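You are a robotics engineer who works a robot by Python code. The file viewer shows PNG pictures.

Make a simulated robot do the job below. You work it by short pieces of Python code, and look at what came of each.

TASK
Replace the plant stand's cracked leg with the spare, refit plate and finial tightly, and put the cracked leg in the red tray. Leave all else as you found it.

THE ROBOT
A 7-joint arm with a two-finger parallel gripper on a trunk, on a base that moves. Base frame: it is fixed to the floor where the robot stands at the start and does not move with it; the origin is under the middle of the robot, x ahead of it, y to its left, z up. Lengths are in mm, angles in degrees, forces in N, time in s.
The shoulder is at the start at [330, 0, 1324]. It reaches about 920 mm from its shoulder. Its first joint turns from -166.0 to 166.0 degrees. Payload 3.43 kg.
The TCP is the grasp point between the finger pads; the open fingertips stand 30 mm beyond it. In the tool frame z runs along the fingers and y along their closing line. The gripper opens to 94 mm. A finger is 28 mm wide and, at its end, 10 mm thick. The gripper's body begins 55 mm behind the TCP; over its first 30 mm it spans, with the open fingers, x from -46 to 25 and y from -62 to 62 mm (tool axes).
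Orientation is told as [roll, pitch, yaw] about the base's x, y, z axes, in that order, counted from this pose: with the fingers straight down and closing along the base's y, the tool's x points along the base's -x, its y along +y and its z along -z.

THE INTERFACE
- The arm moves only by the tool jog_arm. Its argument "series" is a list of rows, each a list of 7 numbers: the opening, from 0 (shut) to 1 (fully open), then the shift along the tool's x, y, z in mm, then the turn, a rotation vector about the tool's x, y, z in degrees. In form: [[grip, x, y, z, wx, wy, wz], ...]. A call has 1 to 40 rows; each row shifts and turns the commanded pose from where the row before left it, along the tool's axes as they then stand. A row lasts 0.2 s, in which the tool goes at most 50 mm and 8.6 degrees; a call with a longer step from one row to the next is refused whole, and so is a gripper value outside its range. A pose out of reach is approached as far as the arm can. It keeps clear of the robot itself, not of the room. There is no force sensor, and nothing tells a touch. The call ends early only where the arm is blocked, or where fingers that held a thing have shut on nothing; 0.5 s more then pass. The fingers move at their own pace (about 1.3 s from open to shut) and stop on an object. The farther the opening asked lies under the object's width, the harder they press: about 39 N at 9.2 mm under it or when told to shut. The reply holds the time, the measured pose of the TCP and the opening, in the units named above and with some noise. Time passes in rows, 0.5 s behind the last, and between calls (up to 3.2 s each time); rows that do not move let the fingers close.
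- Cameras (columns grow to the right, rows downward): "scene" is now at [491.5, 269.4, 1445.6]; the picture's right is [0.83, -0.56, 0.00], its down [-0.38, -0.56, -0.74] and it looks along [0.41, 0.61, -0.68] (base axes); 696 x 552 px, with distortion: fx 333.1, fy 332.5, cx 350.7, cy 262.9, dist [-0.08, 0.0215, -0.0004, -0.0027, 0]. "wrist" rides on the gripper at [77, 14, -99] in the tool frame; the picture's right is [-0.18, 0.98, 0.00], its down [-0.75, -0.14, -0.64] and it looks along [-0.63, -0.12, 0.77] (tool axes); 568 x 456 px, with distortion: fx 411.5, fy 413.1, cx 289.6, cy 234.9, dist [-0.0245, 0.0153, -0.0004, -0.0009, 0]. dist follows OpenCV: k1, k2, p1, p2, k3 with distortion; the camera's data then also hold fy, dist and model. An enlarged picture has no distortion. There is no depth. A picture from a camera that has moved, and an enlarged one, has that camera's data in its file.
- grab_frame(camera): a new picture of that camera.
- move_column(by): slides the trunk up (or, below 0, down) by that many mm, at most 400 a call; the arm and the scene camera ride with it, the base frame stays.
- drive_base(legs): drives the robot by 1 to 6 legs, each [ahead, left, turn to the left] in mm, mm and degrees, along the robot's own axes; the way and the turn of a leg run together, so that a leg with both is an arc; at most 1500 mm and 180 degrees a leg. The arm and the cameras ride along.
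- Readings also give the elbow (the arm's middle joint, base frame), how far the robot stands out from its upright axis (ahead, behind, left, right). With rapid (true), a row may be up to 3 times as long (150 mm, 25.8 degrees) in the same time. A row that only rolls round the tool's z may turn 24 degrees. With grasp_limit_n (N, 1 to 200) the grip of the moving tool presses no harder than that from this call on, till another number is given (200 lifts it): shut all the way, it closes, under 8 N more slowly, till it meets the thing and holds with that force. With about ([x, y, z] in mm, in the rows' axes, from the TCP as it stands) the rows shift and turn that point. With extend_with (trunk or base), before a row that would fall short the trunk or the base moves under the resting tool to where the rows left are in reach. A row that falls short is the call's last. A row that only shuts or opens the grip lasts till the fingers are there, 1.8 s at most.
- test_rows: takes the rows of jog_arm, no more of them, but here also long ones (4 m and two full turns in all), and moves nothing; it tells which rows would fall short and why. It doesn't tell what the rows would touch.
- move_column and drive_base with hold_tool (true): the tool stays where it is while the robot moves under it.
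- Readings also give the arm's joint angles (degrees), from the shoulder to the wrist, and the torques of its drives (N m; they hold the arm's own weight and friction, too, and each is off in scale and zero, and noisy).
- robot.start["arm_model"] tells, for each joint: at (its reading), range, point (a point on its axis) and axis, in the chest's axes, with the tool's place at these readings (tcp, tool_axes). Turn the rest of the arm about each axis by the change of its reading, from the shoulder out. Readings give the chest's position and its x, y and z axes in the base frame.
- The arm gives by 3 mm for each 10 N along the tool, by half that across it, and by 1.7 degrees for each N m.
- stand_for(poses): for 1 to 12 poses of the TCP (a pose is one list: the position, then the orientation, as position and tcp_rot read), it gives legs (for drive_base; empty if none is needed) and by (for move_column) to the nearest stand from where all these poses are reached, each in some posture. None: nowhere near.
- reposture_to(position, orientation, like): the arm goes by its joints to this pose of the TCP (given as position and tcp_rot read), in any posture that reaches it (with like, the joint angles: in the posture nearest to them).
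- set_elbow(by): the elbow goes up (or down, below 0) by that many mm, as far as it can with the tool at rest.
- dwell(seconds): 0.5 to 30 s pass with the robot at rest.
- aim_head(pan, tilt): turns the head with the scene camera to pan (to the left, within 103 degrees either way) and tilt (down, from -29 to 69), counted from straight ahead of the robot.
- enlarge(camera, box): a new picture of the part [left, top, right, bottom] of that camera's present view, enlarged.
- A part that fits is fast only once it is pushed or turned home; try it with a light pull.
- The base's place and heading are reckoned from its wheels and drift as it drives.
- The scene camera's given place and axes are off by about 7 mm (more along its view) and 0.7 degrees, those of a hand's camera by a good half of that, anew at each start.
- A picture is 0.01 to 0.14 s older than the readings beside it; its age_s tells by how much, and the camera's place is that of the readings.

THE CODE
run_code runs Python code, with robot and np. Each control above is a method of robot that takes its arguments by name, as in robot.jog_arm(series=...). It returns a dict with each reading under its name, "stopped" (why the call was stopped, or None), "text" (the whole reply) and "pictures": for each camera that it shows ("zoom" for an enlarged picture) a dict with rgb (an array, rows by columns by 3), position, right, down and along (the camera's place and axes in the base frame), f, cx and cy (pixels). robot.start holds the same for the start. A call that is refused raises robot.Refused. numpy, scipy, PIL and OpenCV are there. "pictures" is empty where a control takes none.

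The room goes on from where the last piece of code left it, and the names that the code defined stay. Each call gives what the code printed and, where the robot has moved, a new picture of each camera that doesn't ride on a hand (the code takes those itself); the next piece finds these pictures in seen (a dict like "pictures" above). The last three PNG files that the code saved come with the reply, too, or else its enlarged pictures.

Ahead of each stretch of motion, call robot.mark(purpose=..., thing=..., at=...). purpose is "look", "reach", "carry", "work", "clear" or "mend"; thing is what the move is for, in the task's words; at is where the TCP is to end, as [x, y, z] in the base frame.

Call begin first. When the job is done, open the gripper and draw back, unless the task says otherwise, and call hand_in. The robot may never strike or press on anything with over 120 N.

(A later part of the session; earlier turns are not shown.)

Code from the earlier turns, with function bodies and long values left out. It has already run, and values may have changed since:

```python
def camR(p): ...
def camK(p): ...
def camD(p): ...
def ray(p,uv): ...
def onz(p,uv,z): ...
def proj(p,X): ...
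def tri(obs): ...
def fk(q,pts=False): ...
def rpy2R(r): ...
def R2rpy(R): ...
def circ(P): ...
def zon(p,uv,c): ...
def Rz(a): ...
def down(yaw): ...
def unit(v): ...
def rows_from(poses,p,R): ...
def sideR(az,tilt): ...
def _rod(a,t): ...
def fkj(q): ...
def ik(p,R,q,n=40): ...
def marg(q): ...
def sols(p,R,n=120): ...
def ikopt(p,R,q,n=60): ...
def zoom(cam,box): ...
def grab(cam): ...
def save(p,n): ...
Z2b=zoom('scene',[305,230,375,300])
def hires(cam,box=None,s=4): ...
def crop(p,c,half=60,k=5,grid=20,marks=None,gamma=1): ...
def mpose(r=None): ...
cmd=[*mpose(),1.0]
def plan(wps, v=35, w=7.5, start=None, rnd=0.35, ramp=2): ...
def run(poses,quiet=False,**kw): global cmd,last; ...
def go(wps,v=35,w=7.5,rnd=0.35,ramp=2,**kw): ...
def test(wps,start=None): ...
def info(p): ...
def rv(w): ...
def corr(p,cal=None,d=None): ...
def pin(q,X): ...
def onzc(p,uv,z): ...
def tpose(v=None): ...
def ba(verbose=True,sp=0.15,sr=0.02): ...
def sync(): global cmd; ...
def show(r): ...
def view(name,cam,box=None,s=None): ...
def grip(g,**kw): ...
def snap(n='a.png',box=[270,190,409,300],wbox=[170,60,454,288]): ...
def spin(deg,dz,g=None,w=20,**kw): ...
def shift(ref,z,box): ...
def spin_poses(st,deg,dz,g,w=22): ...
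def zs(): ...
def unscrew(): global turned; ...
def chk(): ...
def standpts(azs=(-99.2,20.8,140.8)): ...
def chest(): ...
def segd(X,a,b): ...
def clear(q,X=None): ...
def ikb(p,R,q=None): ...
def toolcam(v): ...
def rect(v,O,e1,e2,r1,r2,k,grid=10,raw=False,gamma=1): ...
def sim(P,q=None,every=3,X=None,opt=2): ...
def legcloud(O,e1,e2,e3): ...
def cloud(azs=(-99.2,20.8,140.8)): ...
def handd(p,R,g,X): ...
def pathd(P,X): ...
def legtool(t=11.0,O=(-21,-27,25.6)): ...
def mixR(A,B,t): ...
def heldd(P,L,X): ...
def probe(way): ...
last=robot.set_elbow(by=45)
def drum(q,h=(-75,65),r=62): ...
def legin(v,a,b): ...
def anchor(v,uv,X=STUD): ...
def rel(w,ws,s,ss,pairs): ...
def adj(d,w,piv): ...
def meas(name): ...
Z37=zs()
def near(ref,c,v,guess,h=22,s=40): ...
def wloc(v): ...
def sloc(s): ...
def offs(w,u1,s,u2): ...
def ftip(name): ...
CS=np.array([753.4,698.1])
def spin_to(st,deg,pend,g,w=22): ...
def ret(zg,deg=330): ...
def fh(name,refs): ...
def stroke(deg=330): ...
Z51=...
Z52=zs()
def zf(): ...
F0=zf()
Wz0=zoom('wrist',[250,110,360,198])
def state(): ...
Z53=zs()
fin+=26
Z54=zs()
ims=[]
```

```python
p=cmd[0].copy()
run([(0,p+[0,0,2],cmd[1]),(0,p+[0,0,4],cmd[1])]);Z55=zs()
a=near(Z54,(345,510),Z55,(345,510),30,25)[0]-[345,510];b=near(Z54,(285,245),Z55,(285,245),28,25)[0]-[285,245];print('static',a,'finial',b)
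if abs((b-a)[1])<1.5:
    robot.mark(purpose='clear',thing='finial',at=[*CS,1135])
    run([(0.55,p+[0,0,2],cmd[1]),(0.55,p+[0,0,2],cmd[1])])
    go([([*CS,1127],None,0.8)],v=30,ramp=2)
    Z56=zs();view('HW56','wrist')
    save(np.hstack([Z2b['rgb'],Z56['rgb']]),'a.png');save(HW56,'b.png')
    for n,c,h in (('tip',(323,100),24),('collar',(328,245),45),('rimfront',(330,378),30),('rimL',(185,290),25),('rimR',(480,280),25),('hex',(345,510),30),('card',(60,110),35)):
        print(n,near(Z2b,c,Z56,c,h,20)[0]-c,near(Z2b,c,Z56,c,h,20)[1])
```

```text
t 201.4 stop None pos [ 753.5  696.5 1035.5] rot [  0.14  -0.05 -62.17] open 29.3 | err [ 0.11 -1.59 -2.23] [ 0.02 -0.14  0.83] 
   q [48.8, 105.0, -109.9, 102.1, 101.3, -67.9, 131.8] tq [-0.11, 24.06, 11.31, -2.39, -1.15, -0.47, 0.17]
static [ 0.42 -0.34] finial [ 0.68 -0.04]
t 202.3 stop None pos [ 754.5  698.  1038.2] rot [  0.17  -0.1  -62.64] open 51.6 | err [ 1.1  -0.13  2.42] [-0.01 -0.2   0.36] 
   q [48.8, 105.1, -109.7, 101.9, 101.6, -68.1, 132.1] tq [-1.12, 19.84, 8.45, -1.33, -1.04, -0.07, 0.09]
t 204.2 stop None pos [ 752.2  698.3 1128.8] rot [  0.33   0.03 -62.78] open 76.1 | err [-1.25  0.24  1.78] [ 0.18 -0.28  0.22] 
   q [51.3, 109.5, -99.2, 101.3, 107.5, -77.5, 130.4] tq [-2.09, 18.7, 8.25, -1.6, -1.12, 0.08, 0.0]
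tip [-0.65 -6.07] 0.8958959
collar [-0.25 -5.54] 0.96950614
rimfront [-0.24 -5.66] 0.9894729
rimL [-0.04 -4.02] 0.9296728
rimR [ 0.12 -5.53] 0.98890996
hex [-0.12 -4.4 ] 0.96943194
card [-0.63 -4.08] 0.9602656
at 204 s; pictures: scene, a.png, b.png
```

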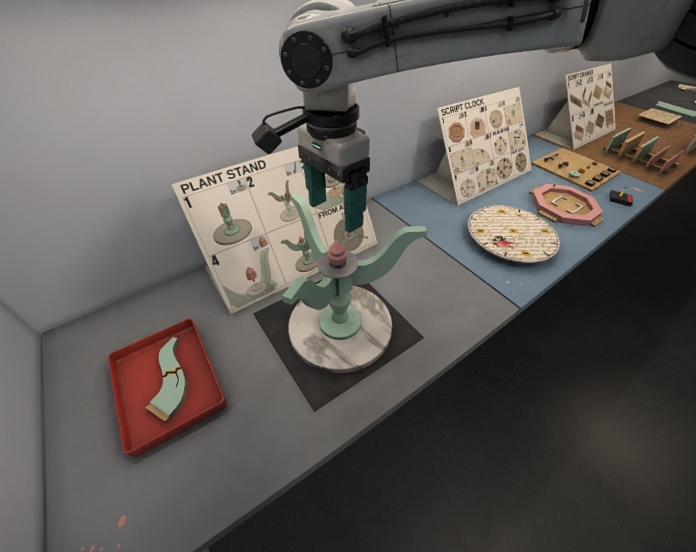

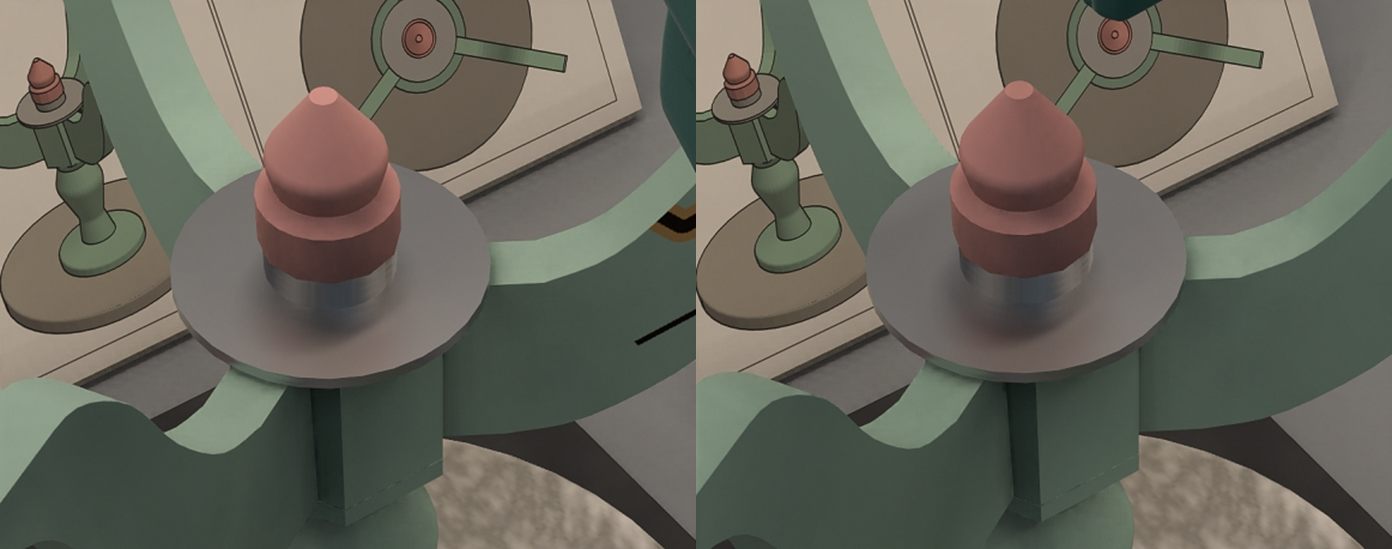

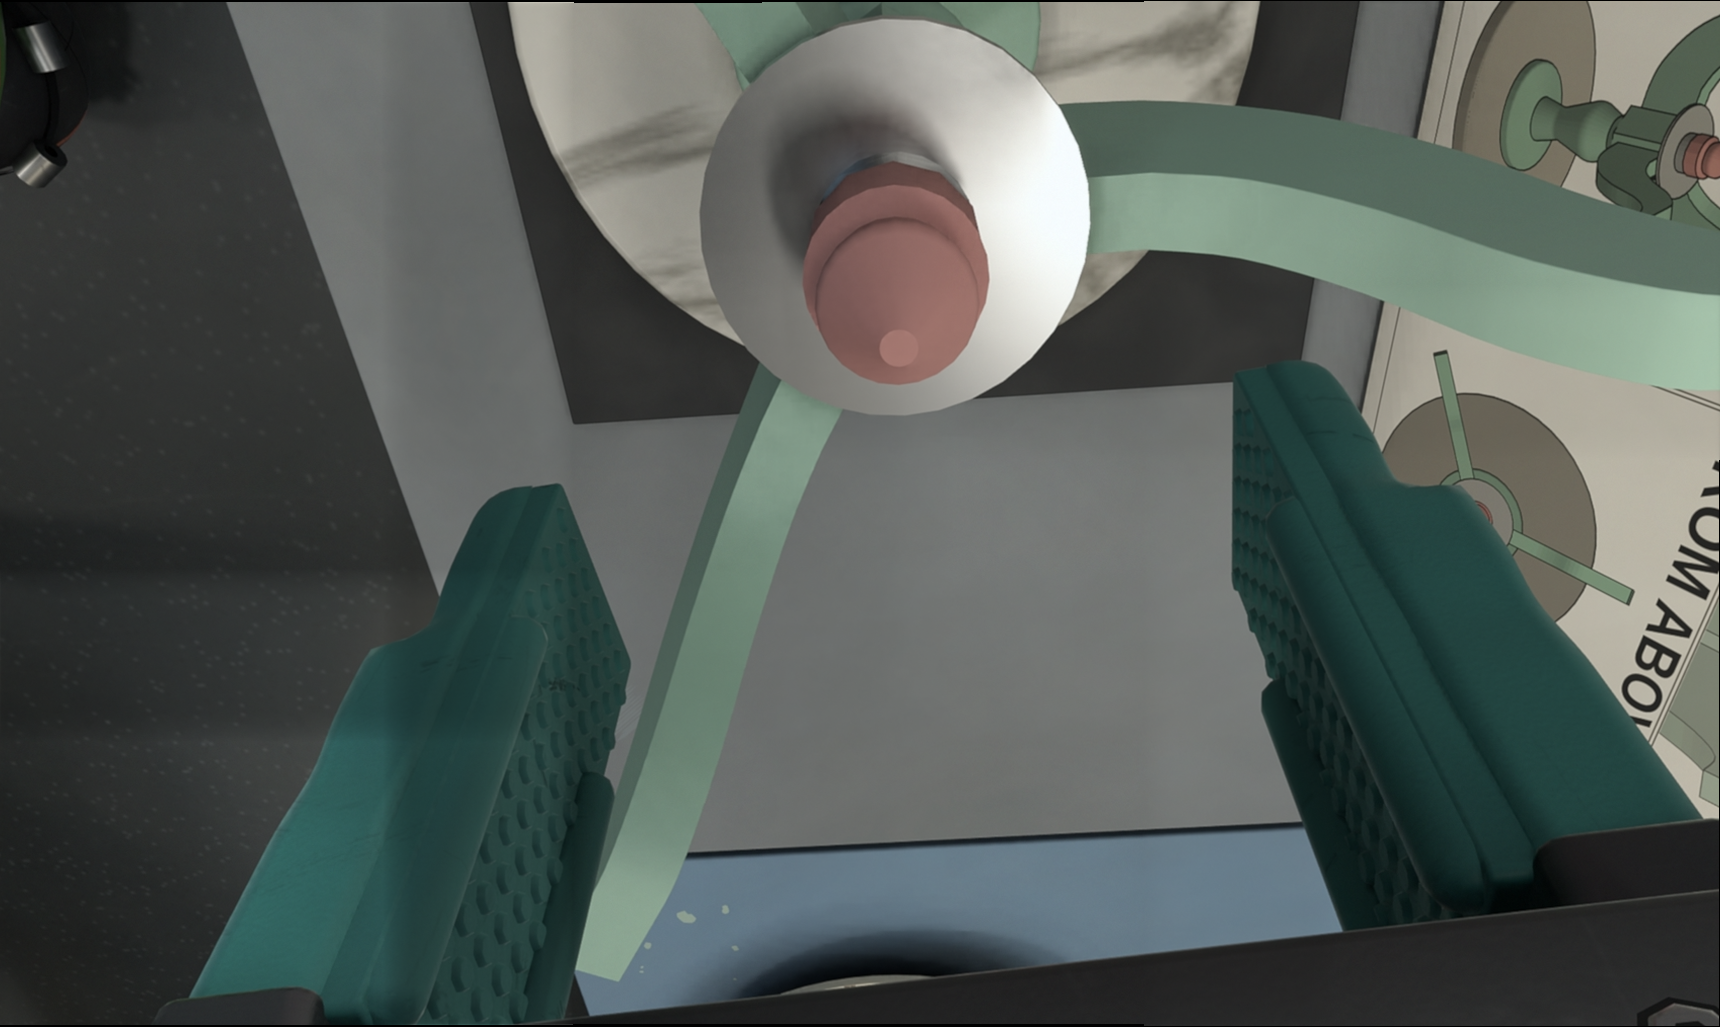

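```python
robot.mark(purpose='clear',thing='plant stand',at=[620,600,1180])
go([([620,600,1180],None,1)],v=35,ramp=2)
view('HS57','scene',[100,180,520,470],3);save(HS57,'a.png')
```

```text
t 206.2 stop None pos [ 620.4  597.4 1180.6] rot [  0.34  -0.19 -62.73] open 93.1 | err [ 0.4  -2.58  0.57] [-0.01 -0.38  0.27] 
   q [78.2, 109.1, -80.0, 130.3, 110.7, -85.0, 136.7] tq [-1.74, 14.9, 7.74, -2.05, -0.9, -0.06, -0.02]
at 206 s; pictures: scene, a.png
```

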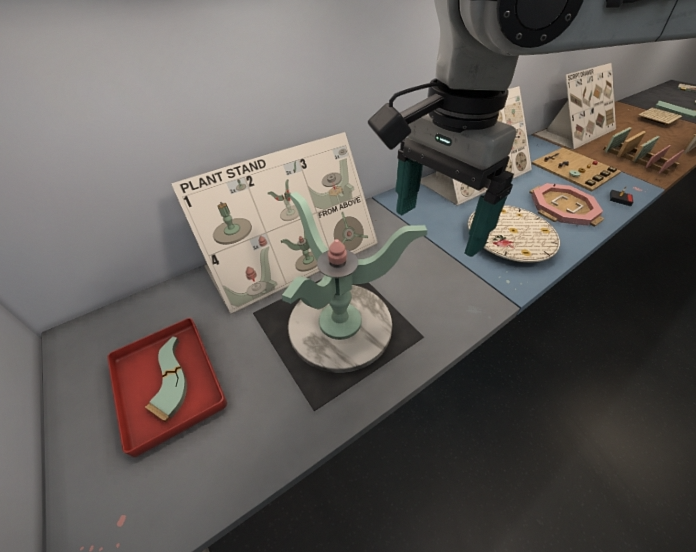

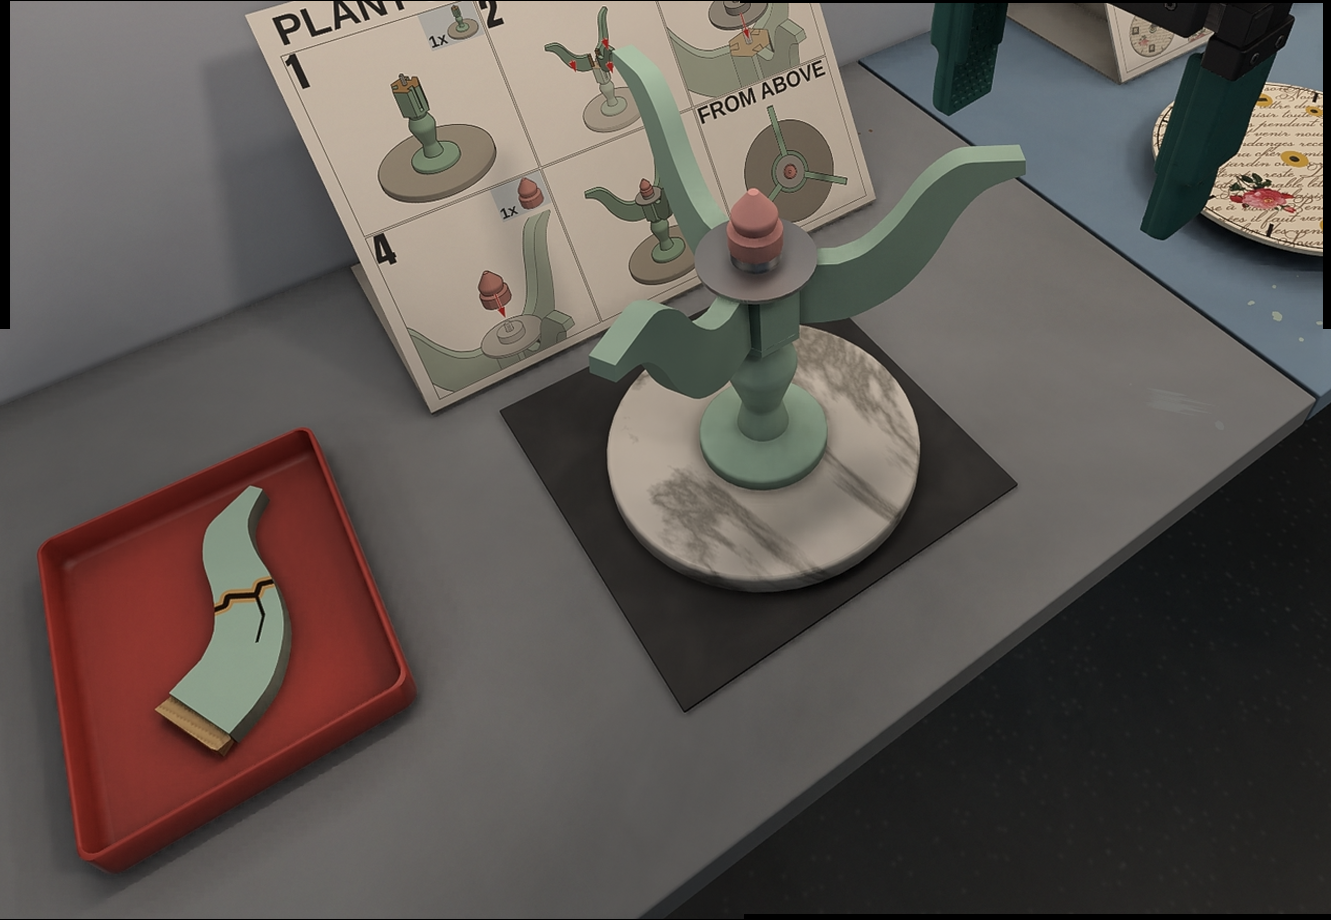

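Request:
hand_in()

```text
Handed in.
```

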